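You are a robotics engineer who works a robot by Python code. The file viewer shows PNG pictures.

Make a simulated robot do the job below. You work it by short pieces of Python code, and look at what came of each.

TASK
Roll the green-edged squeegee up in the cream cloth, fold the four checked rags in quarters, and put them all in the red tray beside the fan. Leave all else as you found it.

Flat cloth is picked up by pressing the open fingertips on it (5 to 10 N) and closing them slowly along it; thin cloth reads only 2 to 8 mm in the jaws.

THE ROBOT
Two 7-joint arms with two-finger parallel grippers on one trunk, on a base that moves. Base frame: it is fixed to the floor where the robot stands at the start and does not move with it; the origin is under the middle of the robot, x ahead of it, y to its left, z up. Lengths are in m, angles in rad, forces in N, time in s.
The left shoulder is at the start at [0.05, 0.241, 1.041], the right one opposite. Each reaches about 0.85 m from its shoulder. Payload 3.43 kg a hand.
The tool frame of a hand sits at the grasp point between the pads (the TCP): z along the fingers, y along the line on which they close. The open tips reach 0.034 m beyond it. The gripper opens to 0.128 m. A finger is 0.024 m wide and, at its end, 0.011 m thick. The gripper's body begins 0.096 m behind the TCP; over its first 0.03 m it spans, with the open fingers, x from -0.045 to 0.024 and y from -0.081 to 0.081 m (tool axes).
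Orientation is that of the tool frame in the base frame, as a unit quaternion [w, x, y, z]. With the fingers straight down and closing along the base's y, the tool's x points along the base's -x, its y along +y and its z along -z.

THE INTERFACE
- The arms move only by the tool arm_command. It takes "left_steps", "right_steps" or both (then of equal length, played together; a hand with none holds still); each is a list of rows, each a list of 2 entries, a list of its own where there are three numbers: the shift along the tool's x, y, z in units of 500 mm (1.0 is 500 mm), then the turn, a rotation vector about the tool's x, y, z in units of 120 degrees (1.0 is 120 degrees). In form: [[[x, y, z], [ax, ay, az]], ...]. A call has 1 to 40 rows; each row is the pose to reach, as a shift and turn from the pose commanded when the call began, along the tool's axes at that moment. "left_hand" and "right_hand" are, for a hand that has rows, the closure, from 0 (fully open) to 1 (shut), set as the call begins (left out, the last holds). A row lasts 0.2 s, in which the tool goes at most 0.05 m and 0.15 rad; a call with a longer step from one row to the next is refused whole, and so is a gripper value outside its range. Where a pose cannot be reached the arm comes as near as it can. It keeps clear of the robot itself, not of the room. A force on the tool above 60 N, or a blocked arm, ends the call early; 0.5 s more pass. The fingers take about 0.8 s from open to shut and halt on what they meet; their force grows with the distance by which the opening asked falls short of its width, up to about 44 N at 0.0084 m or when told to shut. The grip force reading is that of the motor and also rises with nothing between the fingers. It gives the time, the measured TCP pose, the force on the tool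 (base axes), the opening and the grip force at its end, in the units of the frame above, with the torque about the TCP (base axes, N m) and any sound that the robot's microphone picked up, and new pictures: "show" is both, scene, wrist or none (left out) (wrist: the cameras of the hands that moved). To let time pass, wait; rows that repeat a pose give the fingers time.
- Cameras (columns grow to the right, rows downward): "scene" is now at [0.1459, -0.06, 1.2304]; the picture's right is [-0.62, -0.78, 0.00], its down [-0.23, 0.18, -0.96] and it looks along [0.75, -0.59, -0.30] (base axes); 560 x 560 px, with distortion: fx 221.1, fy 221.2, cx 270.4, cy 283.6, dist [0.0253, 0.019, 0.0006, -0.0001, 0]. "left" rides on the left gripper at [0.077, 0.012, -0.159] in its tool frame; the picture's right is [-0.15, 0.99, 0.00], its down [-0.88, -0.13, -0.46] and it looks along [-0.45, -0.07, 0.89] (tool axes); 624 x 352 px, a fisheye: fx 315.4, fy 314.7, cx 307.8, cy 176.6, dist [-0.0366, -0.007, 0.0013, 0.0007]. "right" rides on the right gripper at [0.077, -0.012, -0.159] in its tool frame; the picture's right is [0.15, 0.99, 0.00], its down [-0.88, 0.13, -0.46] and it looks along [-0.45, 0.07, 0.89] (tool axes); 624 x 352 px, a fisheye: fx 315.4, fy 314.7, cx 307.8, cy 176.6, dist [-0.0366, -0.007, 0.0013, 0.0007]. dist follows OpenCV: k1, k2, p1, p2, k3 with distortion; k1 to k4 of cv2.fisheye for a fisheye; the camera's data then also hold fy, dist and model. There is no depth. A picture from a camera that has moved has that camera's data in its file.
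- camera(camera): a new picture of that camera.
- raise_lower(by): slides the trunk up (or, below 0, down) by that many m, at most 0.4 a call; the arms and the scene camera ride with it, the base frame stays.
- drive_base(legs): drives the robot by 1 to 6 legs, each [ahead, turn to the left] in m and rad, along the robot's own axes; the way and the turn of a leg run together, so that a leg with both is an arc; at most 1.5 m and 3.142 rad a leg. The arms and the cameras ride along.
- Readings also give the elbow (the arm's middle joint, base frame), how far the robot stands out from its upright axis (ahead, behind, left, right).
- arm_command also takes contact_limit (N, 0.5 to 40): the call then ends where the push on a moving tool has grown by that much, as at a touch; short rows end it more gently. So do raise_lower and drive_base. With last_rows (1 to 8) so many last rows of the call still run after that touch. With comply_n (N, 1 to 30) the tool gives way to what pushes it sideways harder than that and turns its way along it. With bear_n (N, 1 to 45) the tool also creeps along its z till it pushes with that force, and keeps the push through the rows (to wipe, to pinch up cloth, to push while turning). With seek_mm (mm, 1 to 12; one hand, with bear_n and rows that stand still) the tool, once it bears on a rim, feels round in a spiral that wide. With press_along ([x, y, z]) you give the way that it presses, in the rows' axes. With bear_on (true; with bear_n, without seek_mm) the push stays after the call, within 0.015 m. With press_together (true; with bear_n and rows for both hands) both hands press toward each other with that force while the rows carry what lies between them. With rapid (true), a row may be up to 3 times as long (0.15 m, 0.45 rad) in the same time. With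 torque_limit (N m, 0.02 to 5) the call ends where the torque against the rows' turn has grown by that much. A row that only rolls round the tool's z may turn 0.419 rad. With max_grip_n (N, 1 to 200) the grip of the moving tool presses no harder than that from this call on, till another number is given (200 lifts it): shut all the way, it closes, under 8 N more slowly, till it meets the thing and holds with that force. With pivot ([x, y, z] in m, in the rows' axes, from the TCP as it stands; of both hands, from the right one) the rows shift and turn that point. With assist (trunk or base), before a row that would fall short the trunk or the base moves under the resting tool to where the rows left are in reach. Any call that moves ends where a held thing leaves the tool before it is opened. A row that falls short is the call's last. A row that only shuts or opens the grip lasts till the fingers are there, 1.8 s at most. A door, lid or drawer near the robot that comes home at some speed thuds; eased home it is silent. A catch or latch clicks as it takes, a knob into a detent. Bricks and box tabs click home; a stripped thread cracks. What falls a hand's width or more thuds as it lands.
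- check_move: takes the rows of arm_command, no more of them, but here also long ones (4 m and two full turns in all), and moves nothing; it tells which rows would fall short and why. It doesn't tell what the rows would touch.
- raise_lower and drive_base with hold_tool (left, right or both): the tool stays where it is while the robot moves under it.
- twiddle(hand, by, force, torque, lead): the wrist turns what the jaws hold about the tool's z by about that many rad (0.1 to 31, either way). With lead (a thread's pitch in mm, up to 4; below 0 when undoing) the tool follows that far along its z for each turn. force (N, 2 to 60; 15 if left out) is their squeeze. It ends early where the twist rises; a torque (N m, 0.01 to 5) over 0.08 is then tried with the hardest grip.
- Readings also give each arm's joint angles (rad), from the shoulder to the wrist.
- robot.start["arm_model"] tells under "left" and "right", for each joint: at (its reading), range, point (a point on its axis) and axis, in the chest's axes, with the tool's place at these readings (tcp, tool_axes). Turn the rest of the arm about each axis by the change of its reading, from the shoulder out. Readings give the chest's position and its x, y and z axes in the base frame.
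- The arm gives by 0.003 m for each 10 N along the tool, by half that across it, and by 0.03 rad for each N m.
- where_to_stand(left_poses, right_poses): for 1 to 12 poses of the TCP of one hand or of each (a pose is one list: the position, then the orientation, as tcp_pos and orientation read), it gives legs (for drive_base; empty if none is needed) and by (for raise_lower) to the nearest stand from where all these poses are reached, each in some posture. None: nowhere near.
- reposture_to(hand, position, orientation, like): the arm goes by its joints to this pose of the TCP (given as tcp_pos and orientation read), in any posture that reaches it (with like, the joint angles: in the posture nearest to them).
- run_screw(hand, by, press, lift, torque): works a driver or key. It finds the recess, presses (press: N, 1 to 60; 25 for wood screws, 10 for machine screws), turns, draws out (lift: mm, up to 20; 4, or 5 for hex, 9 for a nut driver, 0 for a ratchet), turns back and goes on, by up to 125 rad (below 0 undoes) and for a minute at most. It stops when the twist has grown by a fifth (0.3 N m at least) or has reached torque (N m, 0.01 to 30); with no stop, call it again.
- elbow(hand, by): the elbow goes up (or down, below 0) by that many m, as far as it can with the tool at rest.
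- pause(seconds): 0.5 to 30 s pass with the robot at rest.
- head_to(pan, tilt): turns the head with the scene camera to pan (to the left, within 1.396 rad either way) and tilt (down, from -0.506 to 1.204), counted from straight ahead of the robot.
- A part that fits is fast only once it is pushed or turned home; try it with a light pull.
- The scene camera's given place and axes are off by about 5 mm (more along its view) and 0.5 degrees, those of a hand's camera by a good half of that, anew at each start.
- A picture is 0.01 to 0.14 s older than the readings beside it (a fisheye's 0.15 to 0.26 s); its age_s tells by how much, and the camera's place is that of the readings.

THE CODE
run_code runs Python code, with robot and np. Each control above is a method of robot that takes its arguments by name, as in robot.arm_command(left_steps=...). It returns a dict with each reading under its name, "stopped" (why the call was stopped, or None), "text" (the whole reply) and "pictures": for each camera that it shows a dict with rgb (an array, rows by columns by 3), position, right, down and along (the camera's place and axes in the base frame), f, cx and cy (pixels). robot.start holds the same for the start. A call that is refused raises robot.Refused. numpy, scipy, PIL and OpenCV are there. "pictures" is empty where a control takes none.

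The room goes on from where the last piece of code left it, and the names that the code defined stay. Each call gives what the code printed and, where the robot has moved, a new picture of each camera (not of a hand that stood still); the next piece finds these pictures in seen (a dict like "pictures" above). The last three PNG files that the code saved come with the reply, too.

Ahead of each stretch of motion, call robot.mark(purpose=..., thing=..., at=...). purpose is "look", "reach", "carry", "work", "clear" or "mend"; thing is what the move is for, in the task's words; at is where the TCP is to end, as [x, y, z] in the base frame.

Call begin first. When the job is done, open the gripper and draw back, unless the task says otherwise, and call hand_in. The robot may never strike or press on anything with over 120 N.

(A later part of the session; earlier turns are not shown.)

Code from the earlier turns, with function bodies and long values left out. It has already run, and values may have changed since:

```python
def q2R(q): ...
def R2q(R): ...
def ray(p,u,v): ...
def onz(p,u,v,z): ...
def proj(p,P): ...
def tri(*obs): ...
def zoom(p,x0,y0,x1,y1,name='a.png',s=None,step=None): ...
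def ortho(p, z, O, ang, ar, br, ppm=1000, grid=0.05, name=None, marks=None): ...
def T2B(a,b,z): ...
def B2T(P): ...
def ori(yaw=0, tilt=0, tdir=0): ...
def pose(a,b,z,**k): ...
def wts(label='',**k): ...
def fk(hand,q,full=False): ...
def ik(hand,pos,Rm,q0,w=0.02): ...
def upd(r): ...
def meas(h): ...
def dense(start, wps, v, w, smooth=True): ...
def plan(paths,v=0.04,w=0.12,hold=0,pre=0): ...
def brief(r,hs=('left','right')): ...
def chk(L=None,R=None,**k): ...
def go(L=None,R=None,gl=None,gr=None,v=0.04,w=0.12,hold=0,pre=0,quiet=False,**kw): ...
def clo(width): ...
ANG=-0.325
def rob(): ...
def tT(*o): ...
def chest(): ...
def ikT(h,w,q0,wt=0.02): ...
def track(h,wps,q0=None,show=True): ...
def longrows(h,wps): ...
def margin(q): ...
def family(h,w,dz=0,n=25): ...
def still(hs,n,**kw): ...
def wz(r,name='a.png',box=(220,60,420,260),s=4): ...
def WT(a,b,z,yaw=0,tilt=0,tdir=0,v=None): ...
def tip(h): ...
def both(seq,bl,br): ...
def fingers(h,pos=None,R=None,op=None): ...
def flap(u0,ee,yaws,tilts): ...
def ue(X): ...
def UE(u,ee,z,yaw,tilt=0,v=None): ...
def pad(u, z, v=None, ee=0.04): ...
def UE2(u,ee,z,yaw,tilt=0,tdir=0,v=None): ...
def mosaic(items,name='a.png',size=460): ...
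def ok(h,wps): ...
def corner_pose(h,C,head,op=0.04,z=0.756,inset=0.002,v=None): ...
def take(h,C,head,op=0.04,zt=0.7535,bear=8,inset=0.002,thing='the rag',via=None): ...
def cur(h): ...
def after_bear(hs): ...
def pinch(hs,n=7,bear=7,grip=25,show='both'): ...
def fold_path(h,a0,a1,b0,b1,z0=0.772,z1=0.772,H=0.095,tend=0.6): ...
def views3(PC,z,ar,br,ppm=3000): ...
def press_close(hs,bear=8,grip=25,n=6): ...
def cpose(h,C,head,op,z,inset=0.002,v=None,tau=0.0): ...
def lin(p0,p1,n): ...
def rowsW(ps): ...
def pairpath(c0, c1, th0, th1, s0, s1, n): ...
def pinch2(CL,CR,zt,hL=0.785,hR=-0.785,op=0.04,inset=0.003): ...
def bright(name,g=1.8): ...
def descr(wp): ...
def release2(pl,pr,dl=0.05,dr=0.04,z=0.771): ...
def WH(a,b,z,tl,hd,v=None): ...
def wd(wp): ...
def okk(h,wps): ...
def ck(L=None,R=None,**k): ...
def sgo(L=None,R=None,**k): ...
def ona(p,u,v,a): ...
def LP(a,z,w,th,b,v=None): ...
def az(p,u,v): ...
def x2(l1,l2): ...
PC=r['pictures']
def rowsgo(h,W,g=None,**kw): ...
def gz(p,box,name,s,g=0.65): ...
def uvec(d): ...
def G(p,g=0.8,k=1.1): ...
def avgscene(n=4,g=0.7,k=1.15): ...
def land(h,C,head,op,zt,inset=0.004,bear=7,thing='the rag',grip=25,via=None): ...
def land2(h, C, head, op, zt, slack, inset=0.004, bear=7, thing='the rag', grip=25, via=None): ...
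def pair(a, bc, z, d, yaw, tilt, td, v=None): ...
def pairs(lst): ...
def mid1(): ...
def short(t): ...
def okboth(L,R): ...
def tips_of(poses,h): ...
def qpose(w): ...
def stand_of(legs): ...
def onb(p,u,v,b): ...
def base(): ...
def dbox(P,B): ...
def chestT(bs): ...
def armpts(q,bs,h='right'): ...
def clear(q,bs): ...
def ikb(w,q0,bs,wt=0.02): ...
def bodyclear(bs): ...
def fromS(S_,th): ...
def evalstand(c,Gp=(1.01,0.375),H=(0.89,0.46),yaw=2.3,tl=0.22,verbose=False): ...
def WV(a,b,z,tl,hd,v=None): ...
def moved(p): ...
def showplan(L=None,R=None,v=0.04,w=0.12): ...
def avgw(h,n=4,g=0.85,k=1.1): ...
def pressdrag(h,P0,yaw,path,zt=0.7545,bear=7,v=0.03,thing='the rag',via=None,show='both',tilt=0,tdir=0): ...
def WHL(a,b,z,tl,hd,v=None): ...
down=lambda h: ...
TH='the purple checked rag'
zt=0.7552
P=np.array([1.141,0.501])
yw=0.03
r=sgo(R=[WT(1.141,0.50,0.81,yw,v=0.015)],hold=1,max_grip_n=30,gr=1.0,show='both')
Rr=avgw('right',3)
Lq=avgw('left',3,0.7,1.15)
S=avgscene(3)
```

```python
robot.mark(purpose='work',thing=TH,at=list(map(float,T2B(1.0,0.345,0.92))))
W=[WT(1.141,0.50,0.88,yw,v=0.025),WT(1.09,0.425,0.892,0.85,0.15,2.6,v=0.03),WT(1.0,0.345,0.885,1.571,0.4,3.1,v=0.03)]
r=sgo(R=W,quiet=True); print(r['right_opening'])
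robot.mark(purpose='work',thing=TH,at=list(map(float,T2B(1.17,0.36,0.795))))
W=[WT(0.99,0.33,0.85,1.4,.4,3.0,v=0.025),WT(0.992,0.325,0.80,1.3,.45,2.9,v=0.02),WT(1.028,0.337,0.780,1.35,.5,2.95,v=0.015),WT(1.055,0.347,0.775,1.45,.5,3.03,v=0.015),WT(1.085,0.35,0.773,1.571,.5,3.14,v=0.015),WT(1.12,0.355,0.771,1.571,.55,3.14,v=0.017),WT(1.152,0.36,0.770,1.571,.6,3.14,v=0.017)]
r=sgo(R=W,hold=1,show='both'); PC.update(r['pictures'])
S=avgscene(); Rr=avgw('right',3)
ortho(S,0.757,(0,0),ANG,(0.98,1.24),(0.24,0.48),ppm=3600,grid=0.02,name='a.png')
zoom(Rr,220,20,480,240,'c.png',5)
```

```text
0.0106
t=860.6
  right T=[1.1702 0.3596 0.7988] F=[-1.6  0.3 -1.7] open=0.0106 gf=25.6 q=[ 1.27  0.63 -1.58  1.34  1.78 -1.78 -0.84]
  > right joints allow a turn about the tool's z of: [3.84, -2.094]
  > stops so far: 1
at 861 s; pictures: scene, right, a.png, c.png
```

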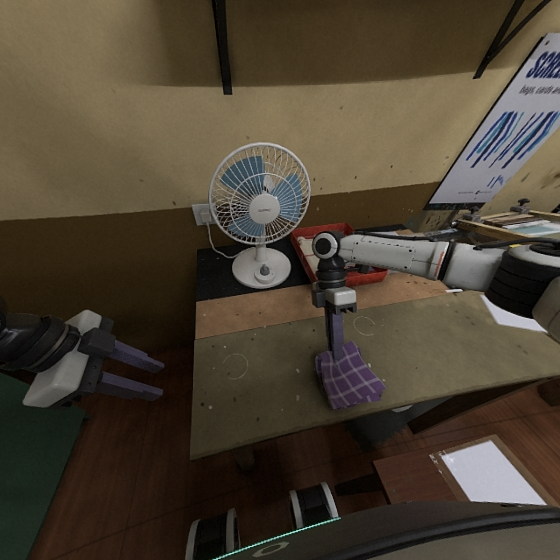

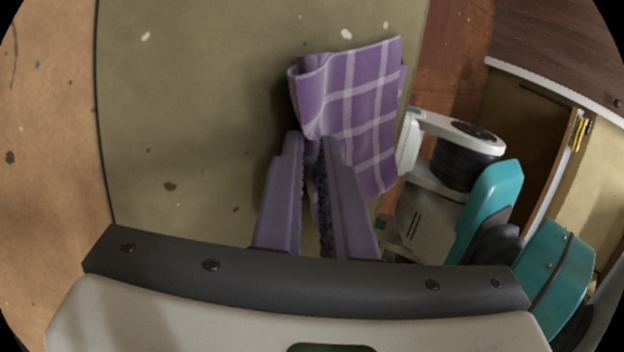

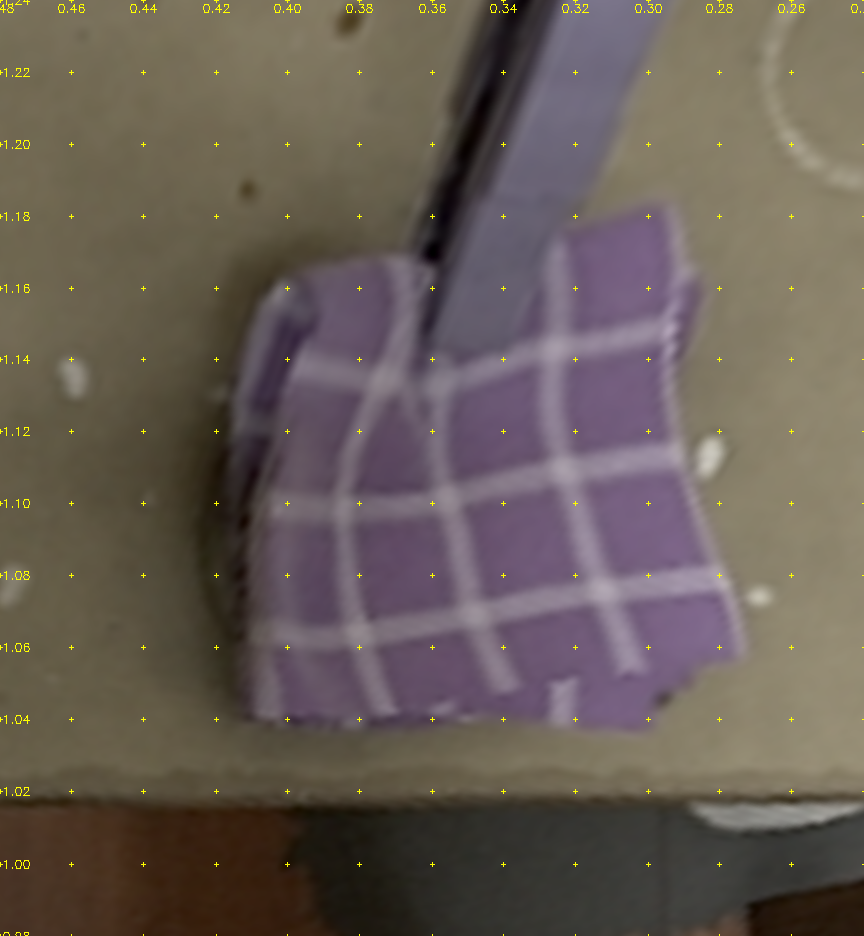

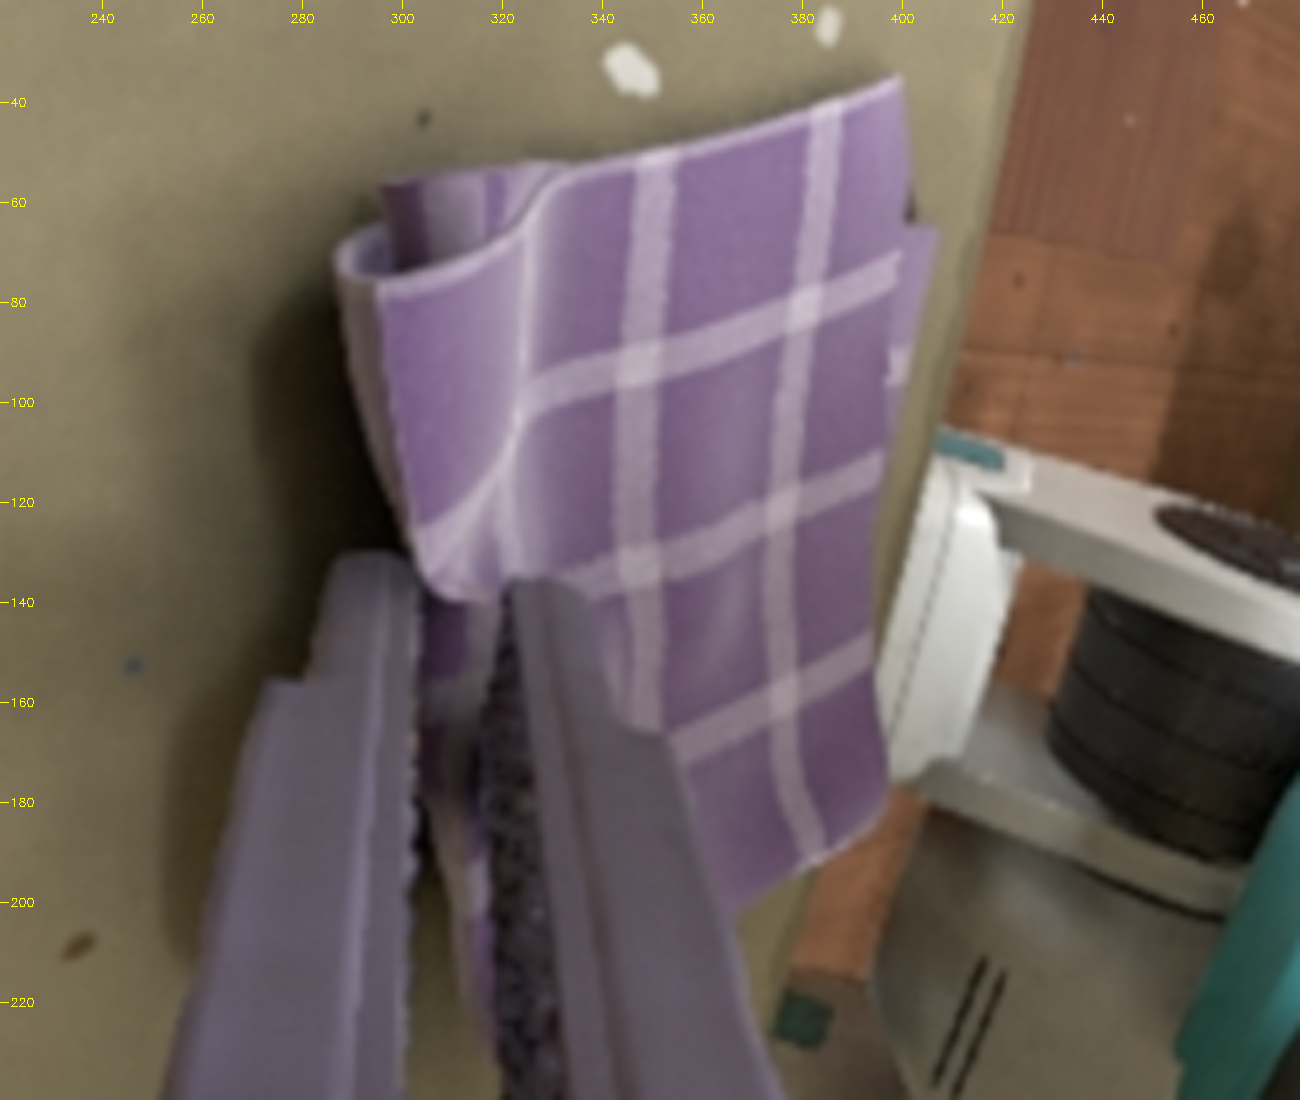

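```python
robot.mark(purpose='clear',thing=TH,at=list(map(float,T2B(1.205,0.34,0.865))))
W=[WT(1.162,0.36,0.772,1.571,.6,3.14,v=0.008),WT(1.182,0.36,0.78,1.571,.55,3.14,v=0.012),WT(1.202,0.355,0.805,1.571,.35,3.14,v=0.025),WT(1.205,0.34,0.832,1.7,.0,3.14,v=0.03)]
r=sgo(R=W,gr=clo(0.024),pre=3,hold=1,max_grip_n=200,show='both'); PC.update(r['pictures'])
S=avgscene(); Rr=avgw('right',3)
ortho(S,0.759,(0,0),ANG,(0.98,1.24),(0.24,0.48),ppm=3600,grid=0.02,name='a.png')
ortho(Rr,0.759,(0,0),ANG,(0.98,1.24),(0.24,0.48),ppm=3600,grid=0.02,name='b.png')
zoom(Rr,320,50,520,250,'c.png',5)
```

```text
t=864.5
  right T=[1.2039 0.3393 0.8657] F=[ 1.9  1.3 -0.6] open=0.0244 gf=0.0 q=[ 1.44  0.95 -1.55  1.92  1.47 -1.52 -0.72]
  > right joints allow a turn about the tool's z of: [3.665, -2.269]
  > stops so far: 1
at 865 s; pictures: scene, right, a.png, b.png, c.png
```

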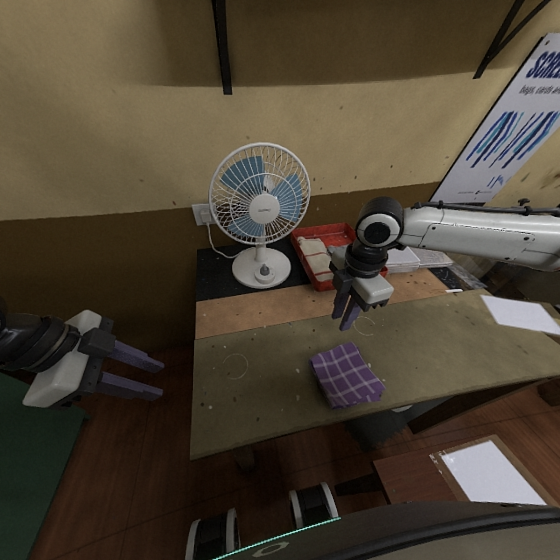

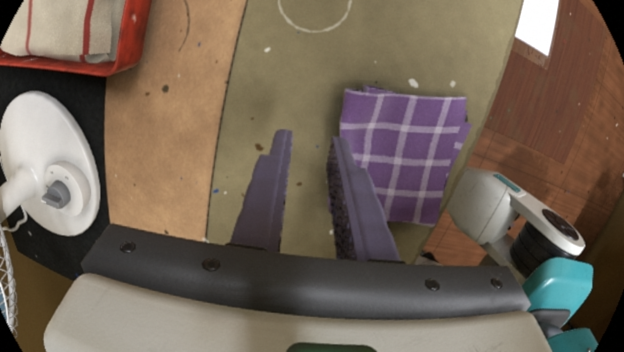

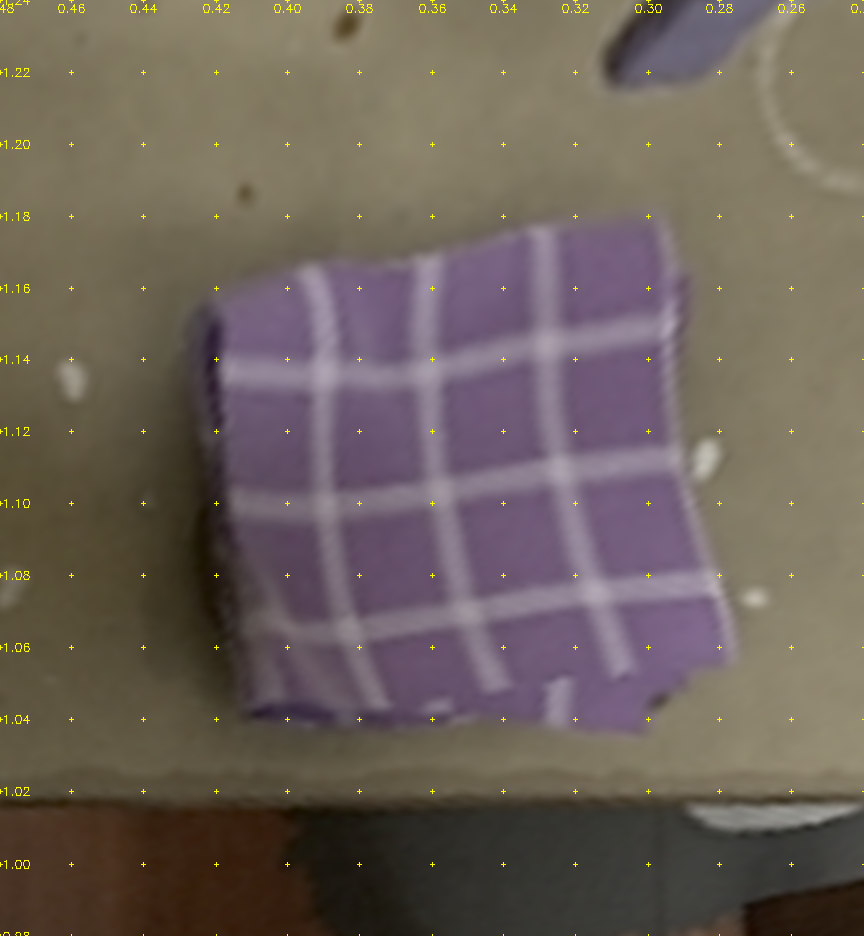

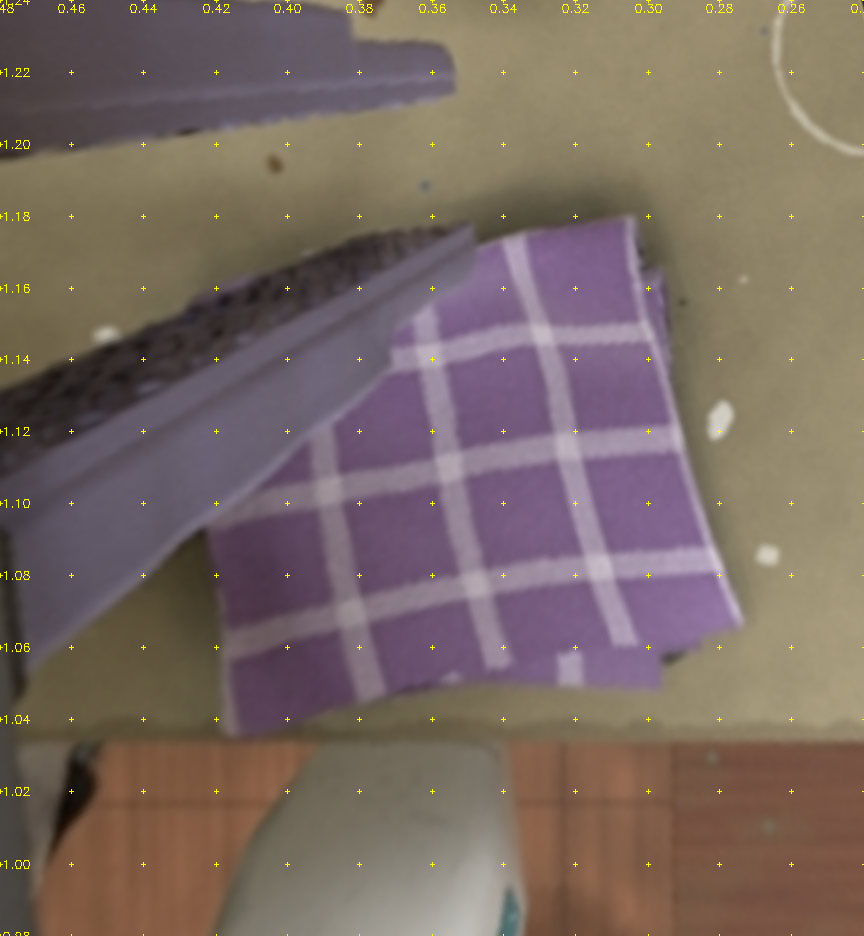

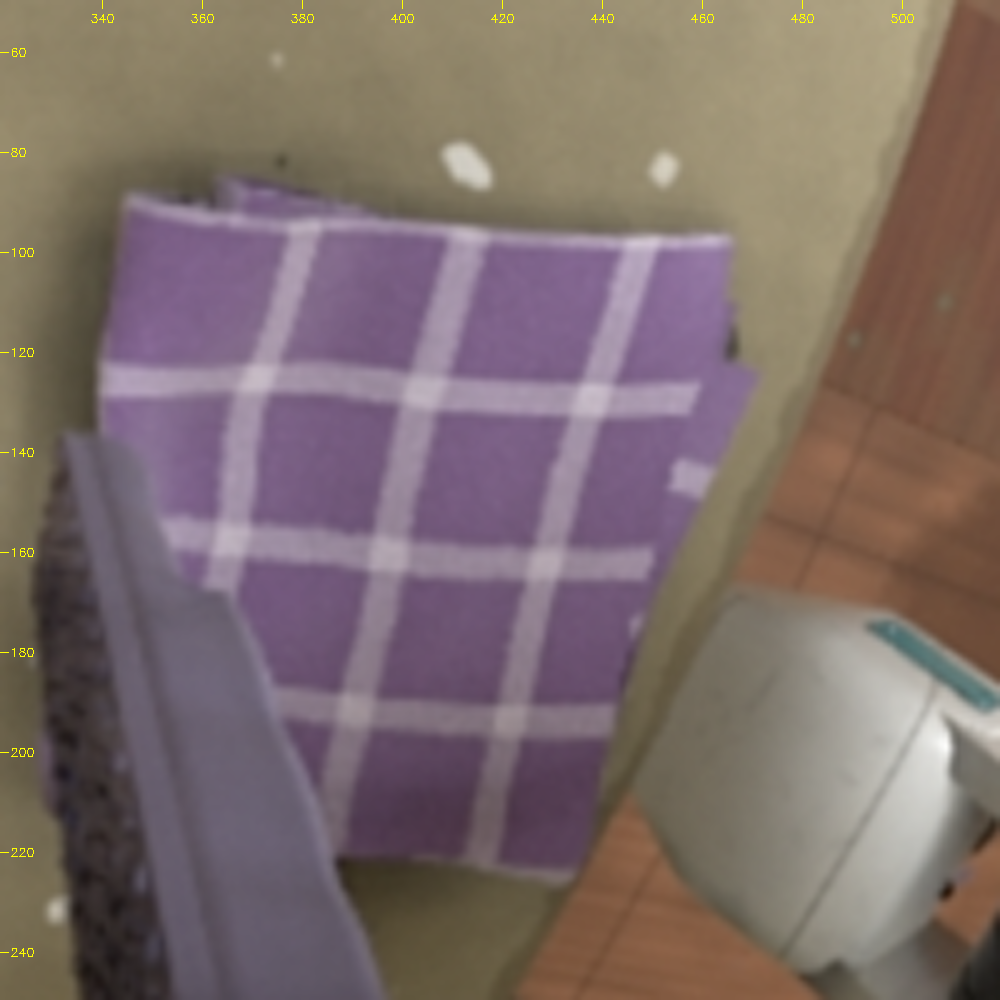

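```python
bc=0.347
R=[WH(1.185,0.30,0.83,0.95,0.45),WH(1.09,0.29,0.826,1.25,0.35),WH(0.985,0.31,0.812,1.35,0.2),WH(0.985,bc-0.005,0.772,1.42,0.03,v=0.03),LP(1.018,0.7485,0.032,1.42,bc,v=0.015)]
L=[WT(1.14,0.63,0.83,-1.5,0.45,-1.6,v=0.02),WT(1.13,0.47,0.815,-1.55,0.45,-1.571,v=0.025),WT(1.128,0.356,0.789,-1.571,0.45,-1.571,v=0.025)]
robot.mark(purpose='reach',thing=TH,at=list(map(float,T2B(0.985,bc,0.768))))
r=sgo(L=L,R=R,gl=clo(0.044),gr=clo(0.032),hold=1,max_grip_n=200,show='both'); PC.update(r['pictures'])
print(tip('left'),tip('right'))
Lq=avgw('left',3,0.7,1.15); Rr=avgw('right',3)
ortho(Lq,0.758,(0,0),ANG,(0.98,1.22),(0.24,0.46),ppm=4000,grid=0.02,name='a.png')
zoom(Rr,180,10,480,270,'c.png',4)
```

```text
t=869.3
  left T=[1.1279 0.3713 0.8166] F=[1.4 0.7 0.3] open=0.0442 gf=0.1 q=[ 1.36 -0.12 -1.73  1.48  1.34 -0.98  0.08]
  right T=[0.985  0.3469 0.7707] F=[-4.9  0.7 -0.5] open=0.0315 gf=0.1 q=[ 0.07  0.98 -1.91  2.07 -1.54 -1.75  0.51]
  > left joints allow a turn about the tool's z of: [2.967, -3.316]
  > right joints allow a turn about the tool's z of: [0.698, -0.698]
  > stops so far: 1
[1.1279 0.3567 0.7859] [1.0186 0.3469 0.7654]
at 869 s; pictures: scene, right, left, a.png, c.png
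```

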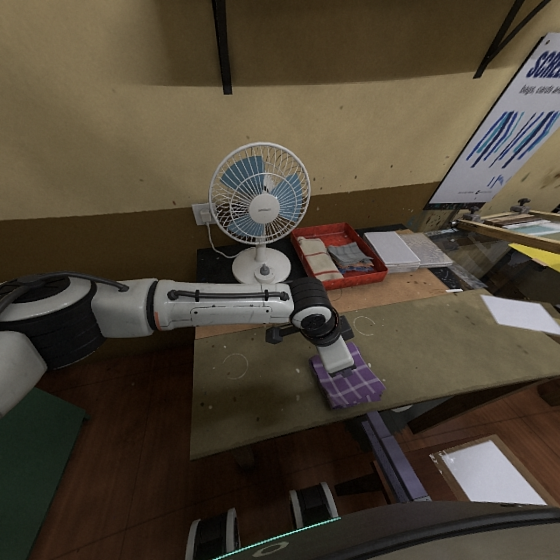

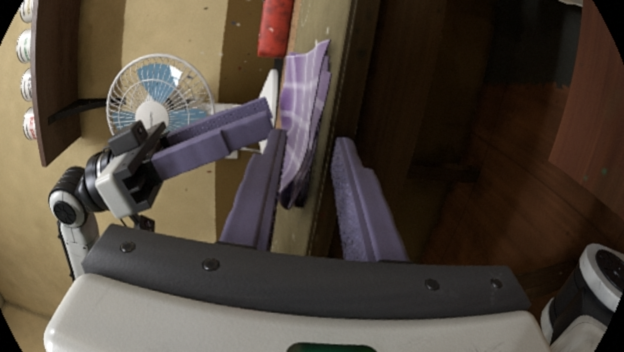

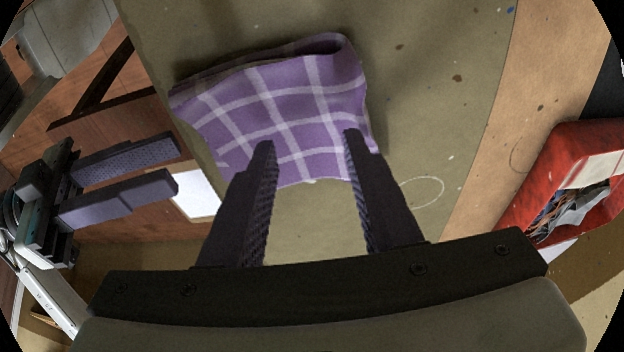

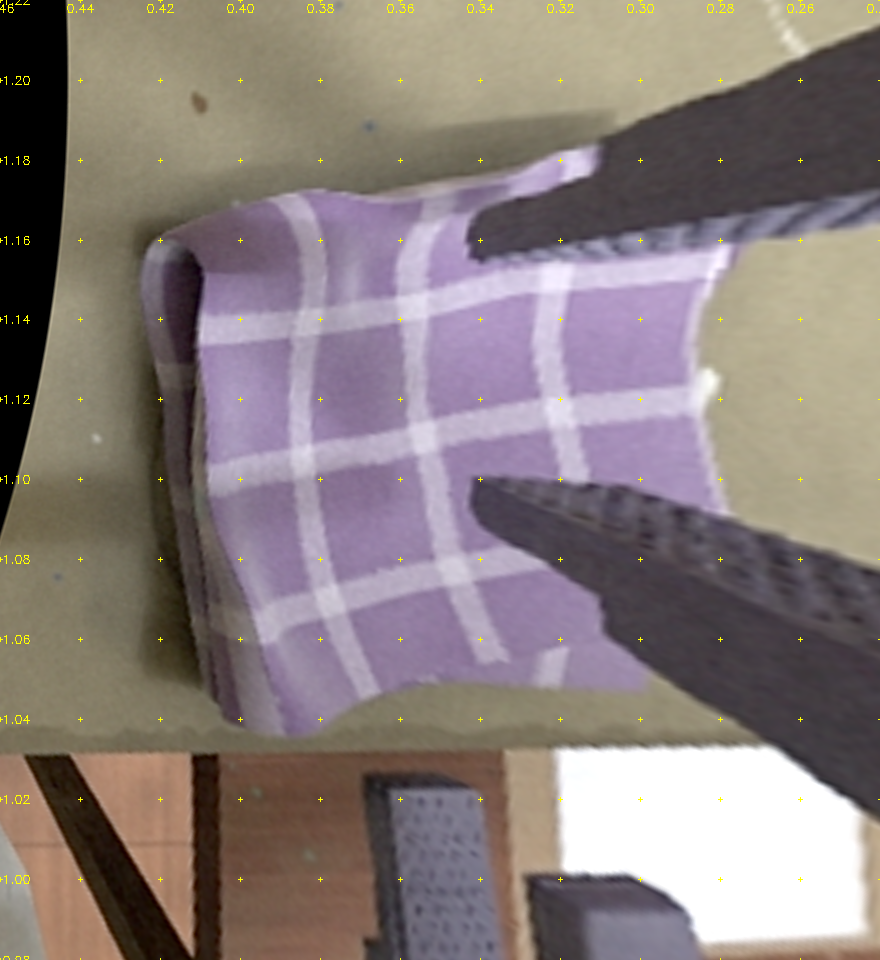

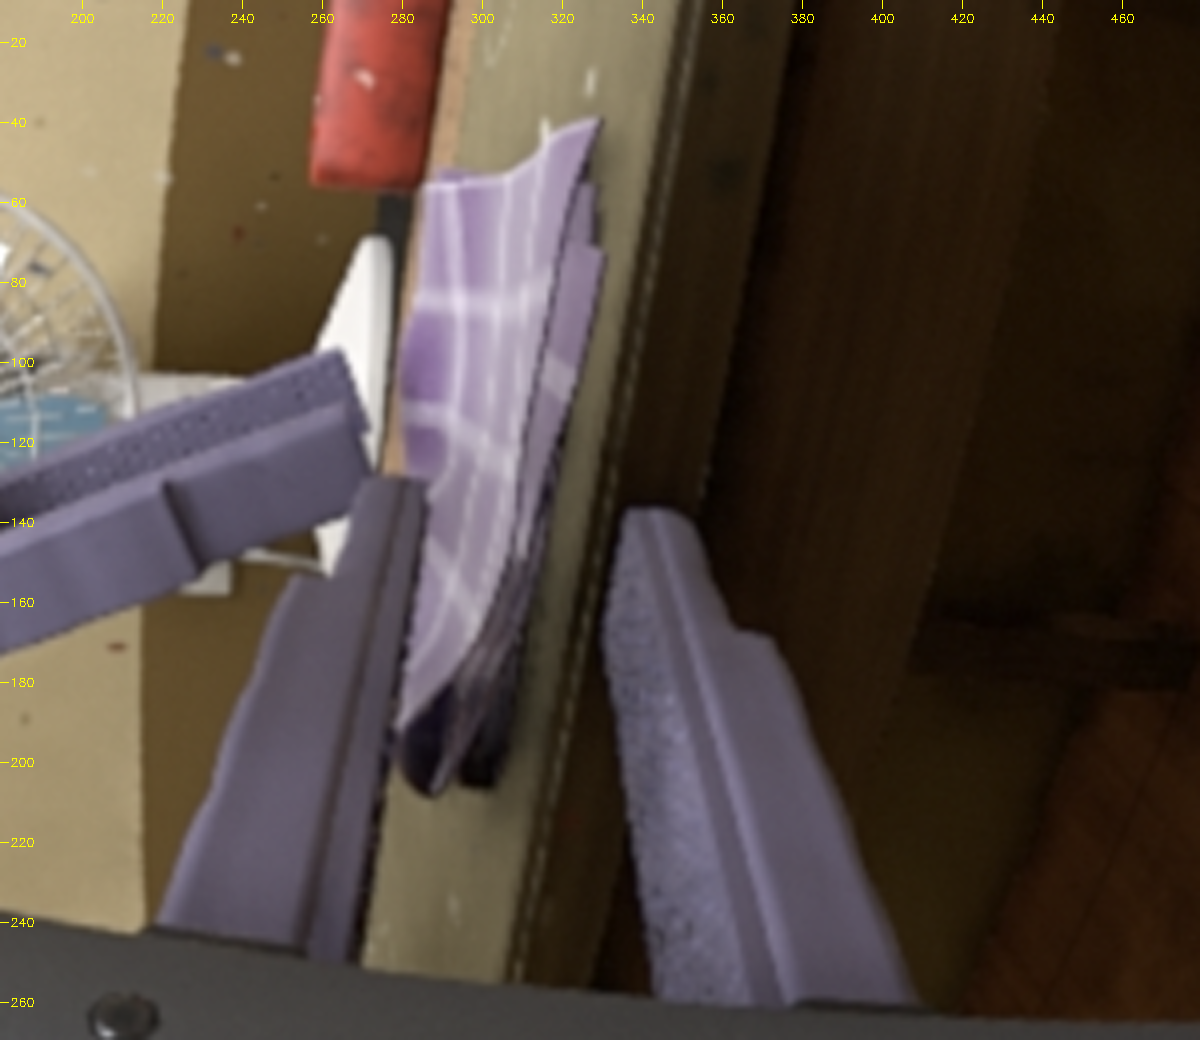

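```python
robot.mark(purpose='reach',thing=TH,at=list(map(float,T2B(1.132,0.357,0.794))))
r=sgo(L=[WT(1.132,0.342,0.7645,-1.571,0.45,-1.571,v=0.012)],R=[LP(1.0235,0.7475,0.032,1.42,bc,v=0.006)],quiet=True)
print(tip('left'),tip('right'))
robot.mark(purpose='work',thing=TH,at=list(map(float,T2B(1.077,0.357,0.794))))
p0,R0=cur('left'); d=R0.inv().apply(T2B(1.0,0,0)-T2B(1.055,0,0))
rows=[[[0,0,0],[0,0,0]]]*2+[[list(map(float,d*f/0.5)),[0,0,0]] for f in (0.1,0.28,0.48,0.68,0.87,1.0)]
r=upd(robot.arm_command(left_steps=rows,bear_n=6,press_along=down('left'),show='both')); after_bear(['left']); brief(r,['left']); PC.update(r['pictures'])
Lq=avgw('left',3,0.7,1.15); Rr=avgw('right',3)
ortho(Lq,0.758,(0,0),ANG,(0.96,1.18),(0.24,0.46),ppm=4000,grid=0.02,name='a.png')
zoom(Rr,180,10,480,270,'c.png',4)
print(tip('left'),tip('right'))
```

```text
[1.1327 0.3422 0.7616] [1.0245 0.3467 0.7644]
t=872.5
  left T=[1.0789 0.3568 0.7915] F=[2.8 0.1 6.2] open=0.0442 gf=0.1 q=[ 1.29 -0.18 -1.78  1.54  1.19 -0.97  0.25]
  > left joints allow a turn about the tool's z of: [3.316, -3.142]
  > stops so far: 1
[1.079  0.342  0.7609] [1.0244 0.3468 0.7645]
at 873 s; pictures: scene, right, left, a.png, c.png
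```

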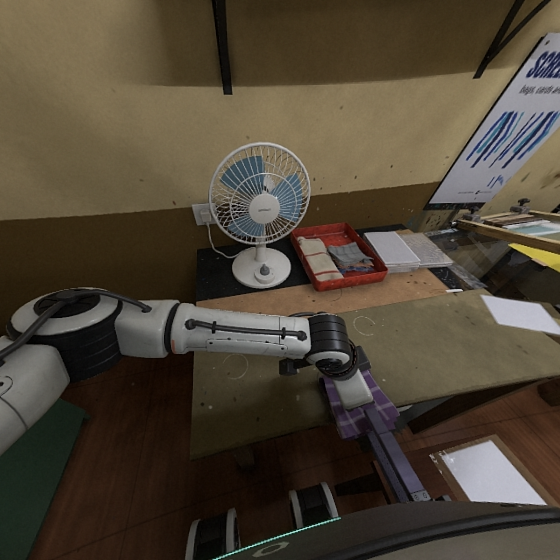

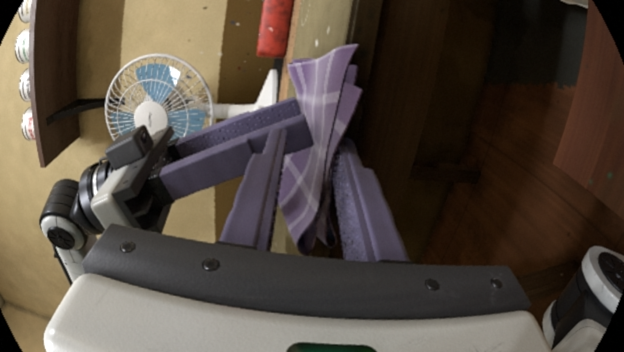

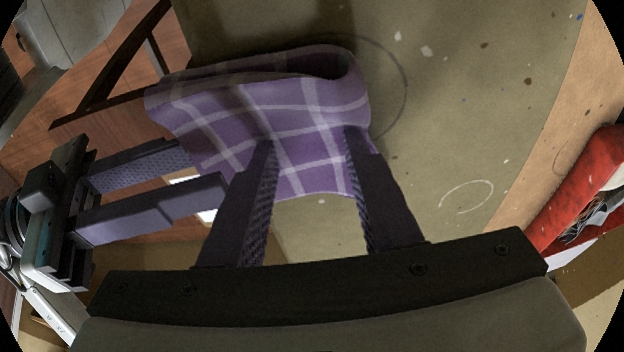

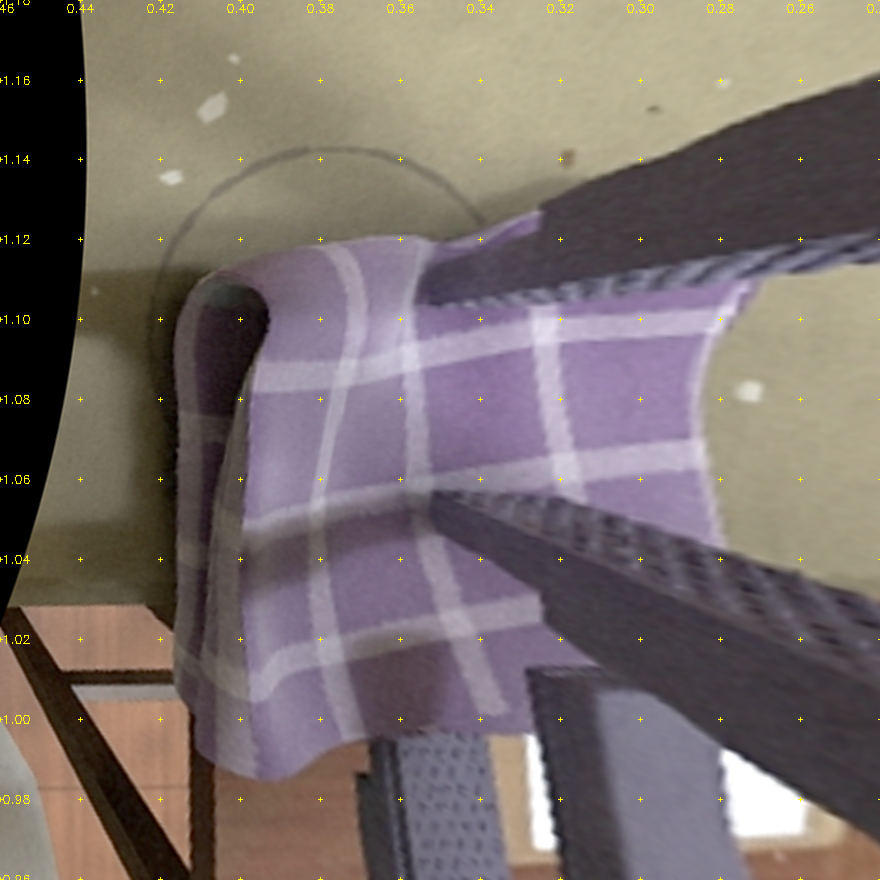

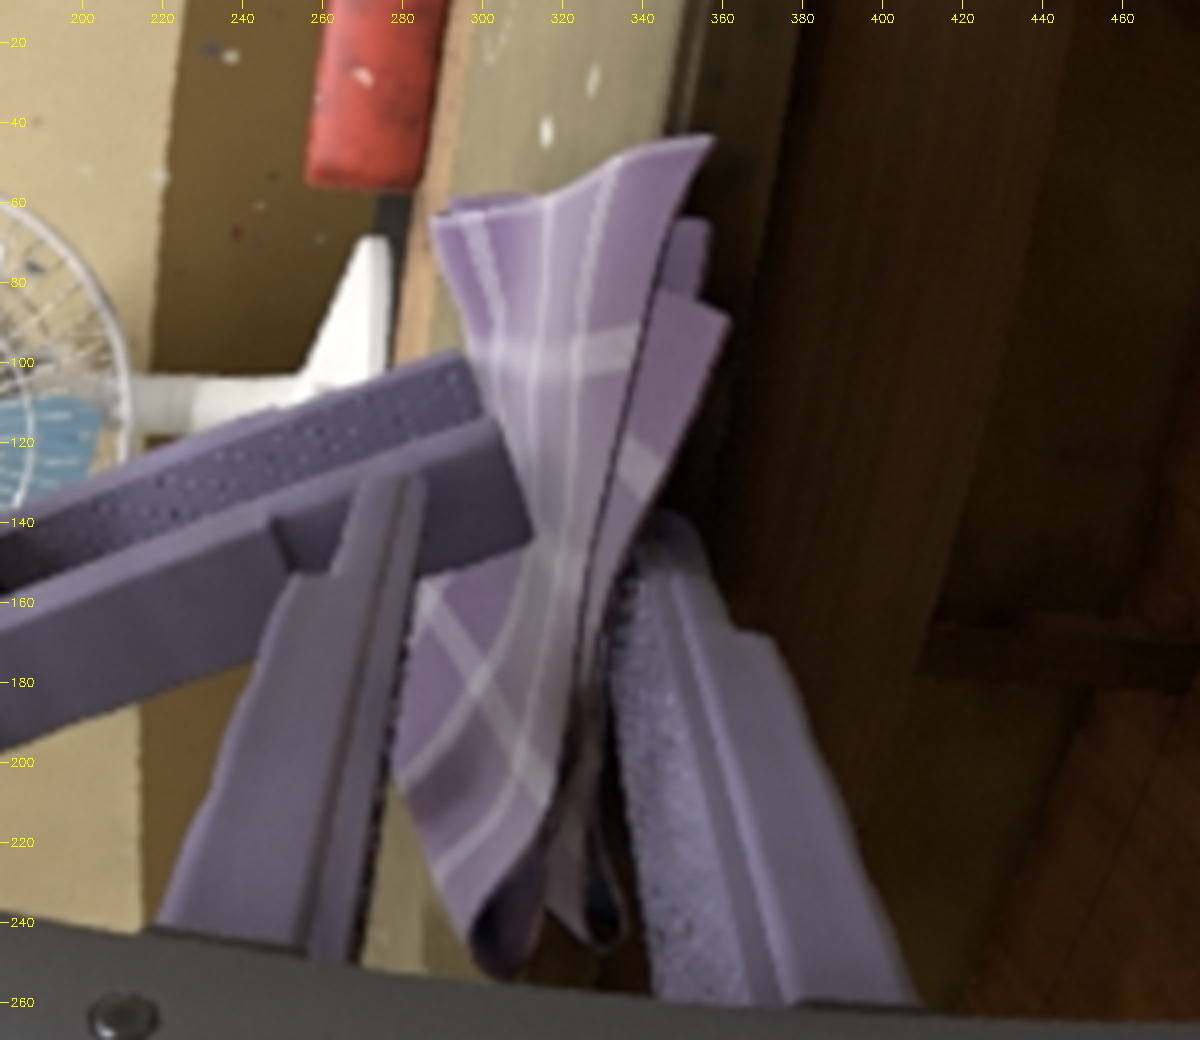

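```python
robot.mark(purpose='reach',thing=TH,at=list(map(float,T2B(0.99,bc,0.765))))
r=sgo(R=[WH(1.0245,bc,0.7595,1.42,0,v=0.001)],gr=1.0,hold=2,max_grip_n=22,show='wrist'); PC.update(r['pictures'])
assert 0.0038<r['right_opening']<0.008
robot.mark(purpose='clear',thing=TH,at=list(map(float,T2B(1.12,0.555,0.87))))
r=sgo(L=[WT(1.081,0.351,0.784,-1.571,0.45,-1.571,v=0.015),WT(1.10,0.43,0.825,-1.5,0.45,-1.571),WT(1.12,0.54,0.845,-1.35,0.42,-1.6)],quiet=True)
robot.mark(purpose='carry',thing=TH,at=list(map(float,T2B(1.54,0.16,0.915))))
W=[WH(1.022,bc,0.775,1.42,.0,v=0.015),WH(1.025,bc,0.80,1.42,.05,v=0.02),WH(1.06,.312,.85,1.45,.22,v=0.03),WH(1.11,.29,.89,1.45,.32,v=0.03),WH(1.20,.24,.91,1.38,.3,v=0.035),WH(1.33,.19,.922,1.25,.12,v=0.035),WH(1.51,.166,.92,1.15,0,v=0.035),WH(1.565,.166,.893,0.76,0,v=0.025)]
Lw=[WT(1.12,0.78,0.87,-1.1,0.35,-1.6)]
print(ck(Lw,W))
r=sgo(L=Lw,R=W,gl=0.0,hold=1,show='both'); PC.update(r['pictures'])
Rr=avgw('right',3); S=avgscene(4)
zoom(Rr,180,10,520,270,'c.png',4)
zoom(S,280,200,420,320,'a.png',8)
ortho(Rr,0.785,(0,0),ANG,(1.36,1.70),(0.06,0.36),ppm=2800,grid=0.02,name='b.png')
```

```text
t=875.7
  right T=[0.989  0.347  0.7666] F=[-2.5  0.5  1.3] open=0.0044 gf=23.6 q=[ 0.07  0.98 -1.9   2.06 -1.52 -1.74  0.52]
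  > right joints allow a turn about the tool's z of: [0.698, -0.698]
  > stops so far: 1
every row is in reach
t=883.4
  left T=[1.1215 0.7913 0.9036] F=[ 0.7 -0.8 -0.2] open=0.1276 gf=0.0 q=[ 1.5   1.25 -1.57  2.25  1.72 -1.25 -0.13]
  right T=[1.5408 0.1638 0.9149] F=[-2.2  0.7  0.6] open=0.0044 gf=23.1 q=[ 1.43  0.66 -1.48  0.71  1.45 -0.74 -1.5 ]
  > left joints allow a turn about the tool's z of: [2.793, -3.142]
  > right joints allow a turn about the tool's z of: [4.538, -1.396]
  > stops so far: 1
at 884 s; pictures: scene, right, left, c.png, a.png, b.png
```

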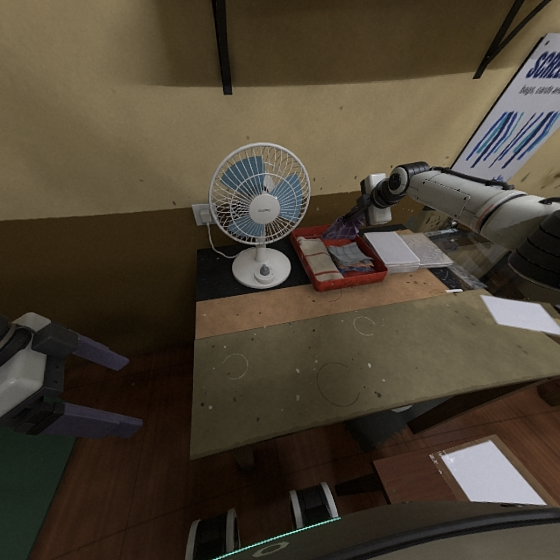

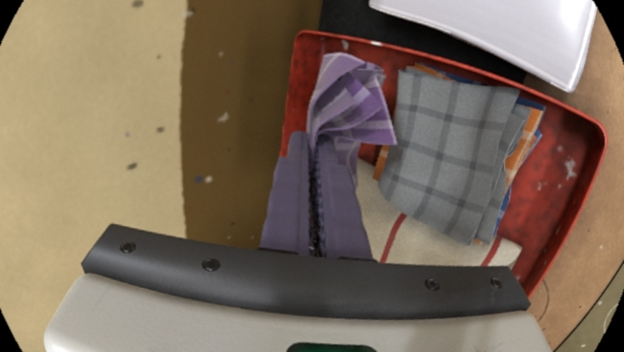

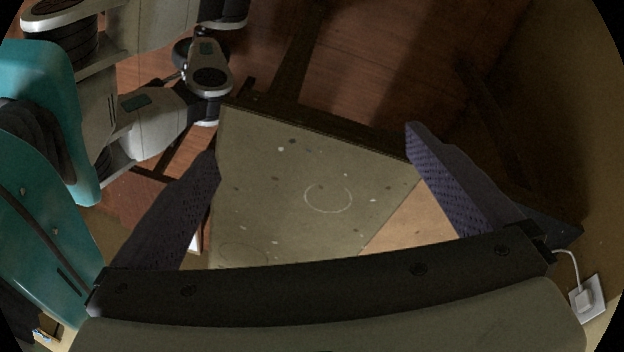

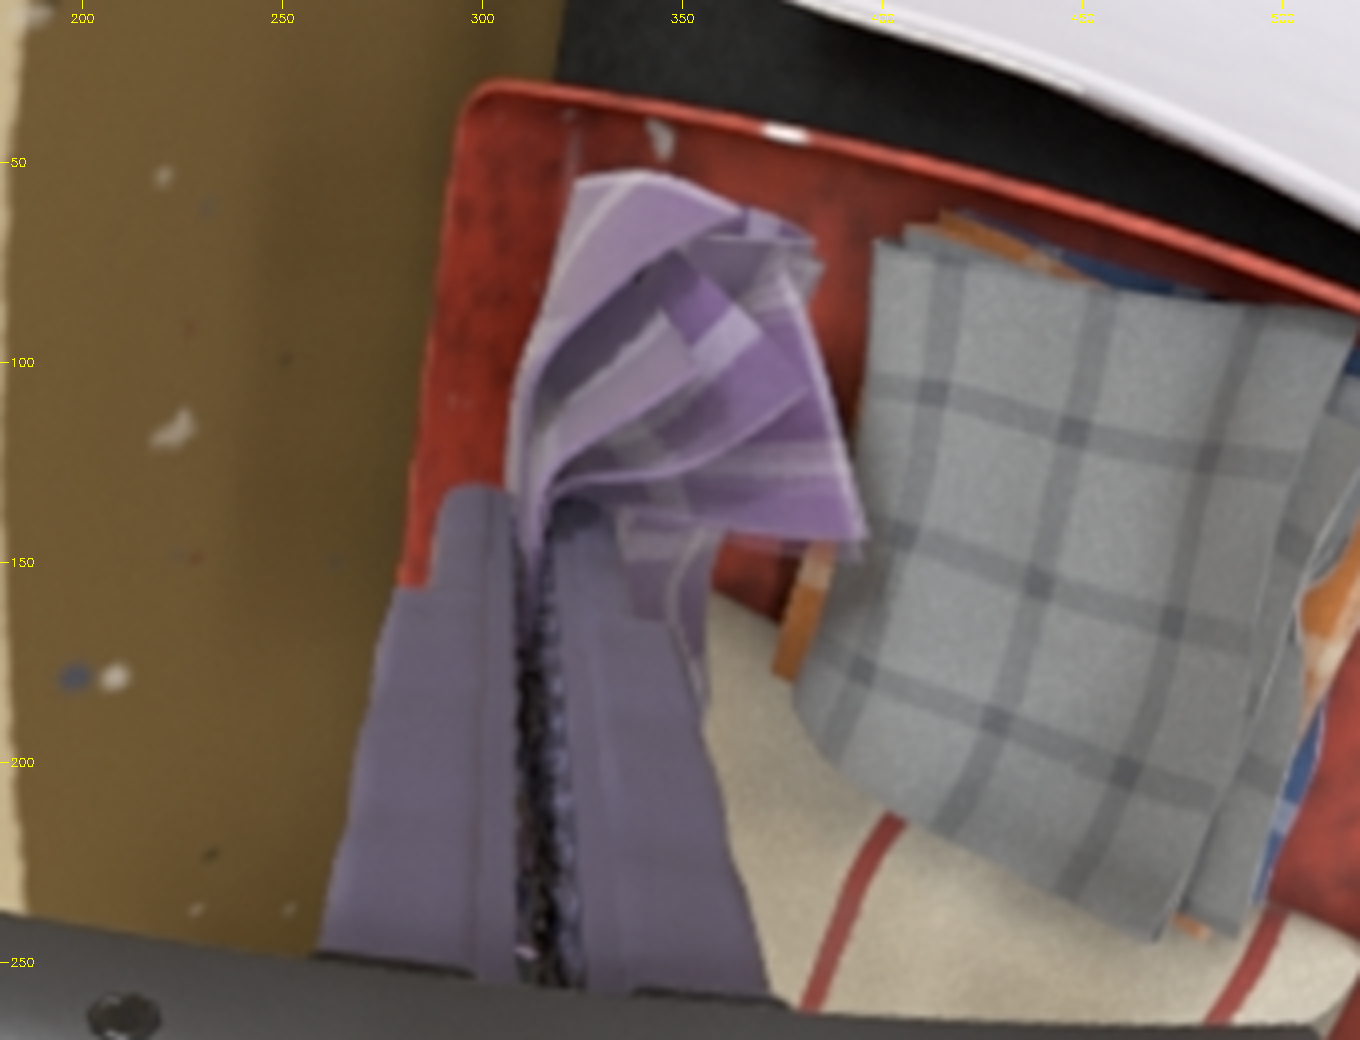

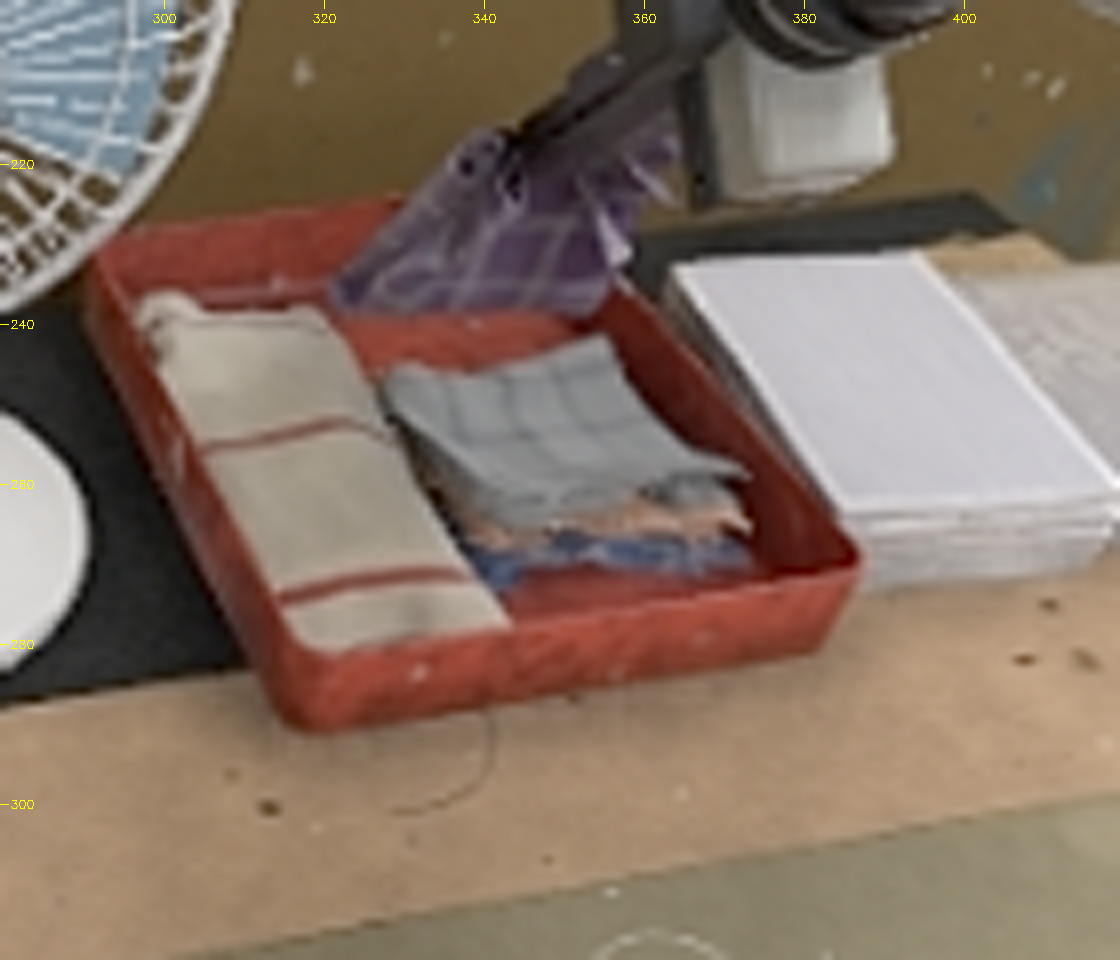

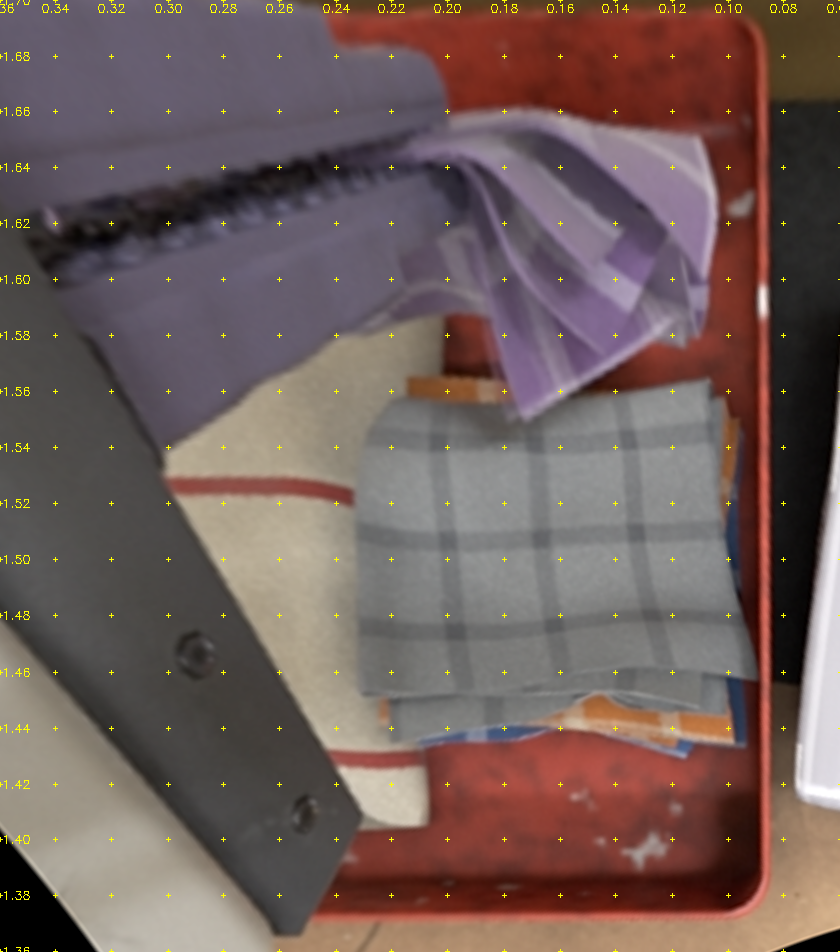

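```python
print(tip('right'))
print('p R',tT((S,353,238.5),(Rr,384,72)))
print('p droop',tT((S,357,232),(Rr,395,145)))
print('p edge',tT((S,330,238),(Rr,356,165)))
print('g FR',tT((S,354.5,241.5),(Rr,398,70)))
print('g NR',tT((S,373,258.5),(Rr,520,88)))
print('g mid',tT((S,344.5,254),(Rr,438,155)))
print('g NL',tT((S,340,263),(Rr,468,244)))
```

```text
[1.564  0.1637 0.8901]
p R (array([1.5699, 0.1101, 0.7972]), [0.0018, 0.0018])
p droop (array([1.5132, 0.1442, 0.8669]), [0.0023, 0.0023])
p edge (array([1.5762, 0.2009, 0.8055]), [0.0014, 0.0014])
g FR (array([1.5614, 0.1057, 0.7885]), [0.0018, 0.0018])
g NR (array([1.4562, 0.0871, 0.7847]), [0.0017, 0.0017])
g mid (array([1.5095, 0.1679, 0.7777]), [0.0014, 0.0014])
g NL (array([1.4487, 0.2199, 0.7967]), [0.0043, 0.0043])
at 884 s; pictures: none, as the robot has not moved
```

```python
robot.mark(purpose='carry',thing=TH,at=list(map(float,T2B(1.45,0.167,0.855))))
b1=0.166
W=[WH(1.558,b1,.882,.76,0),WH(1.554,b1,.874,.76,0),WH(1.549,b1,.869,.76,0),WH(1.497,b1,.857,.76,0),WH(1.474,b1,.834,.76,0),WH(1.474,b1,.834,.76,0)]
r=rowsgo('right',W,rapid=True,show='both'); PC.update(r['pictures'])
Rr=avgw('right',3); S=avgscene(4)
zoom(Rr,180,10,520,270,'c.png',4)
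zoom(S,280,200,420,320,'a.png',8)
ortho(Rr,0.79,(0,0),ANG,(1.36,1.70),(0.06,0.36),ppm=2800,grid=0.02,name='b.png')
```

```text
t=885.7
  right T=[1.4491 0.1644 0.8568] F=[-1.9  0.7  1.2] open=0.0044 gf=23.2 q=[ 1.36  1.   -1.63  1.3   1.15 -0.62 -1.03]
  > right joints allow a turn about the tool's z of: [6.283, -2.094]
  > stops so far: 1
at 886 s; pictures: scene, right, c.png, a.png, b.png
```

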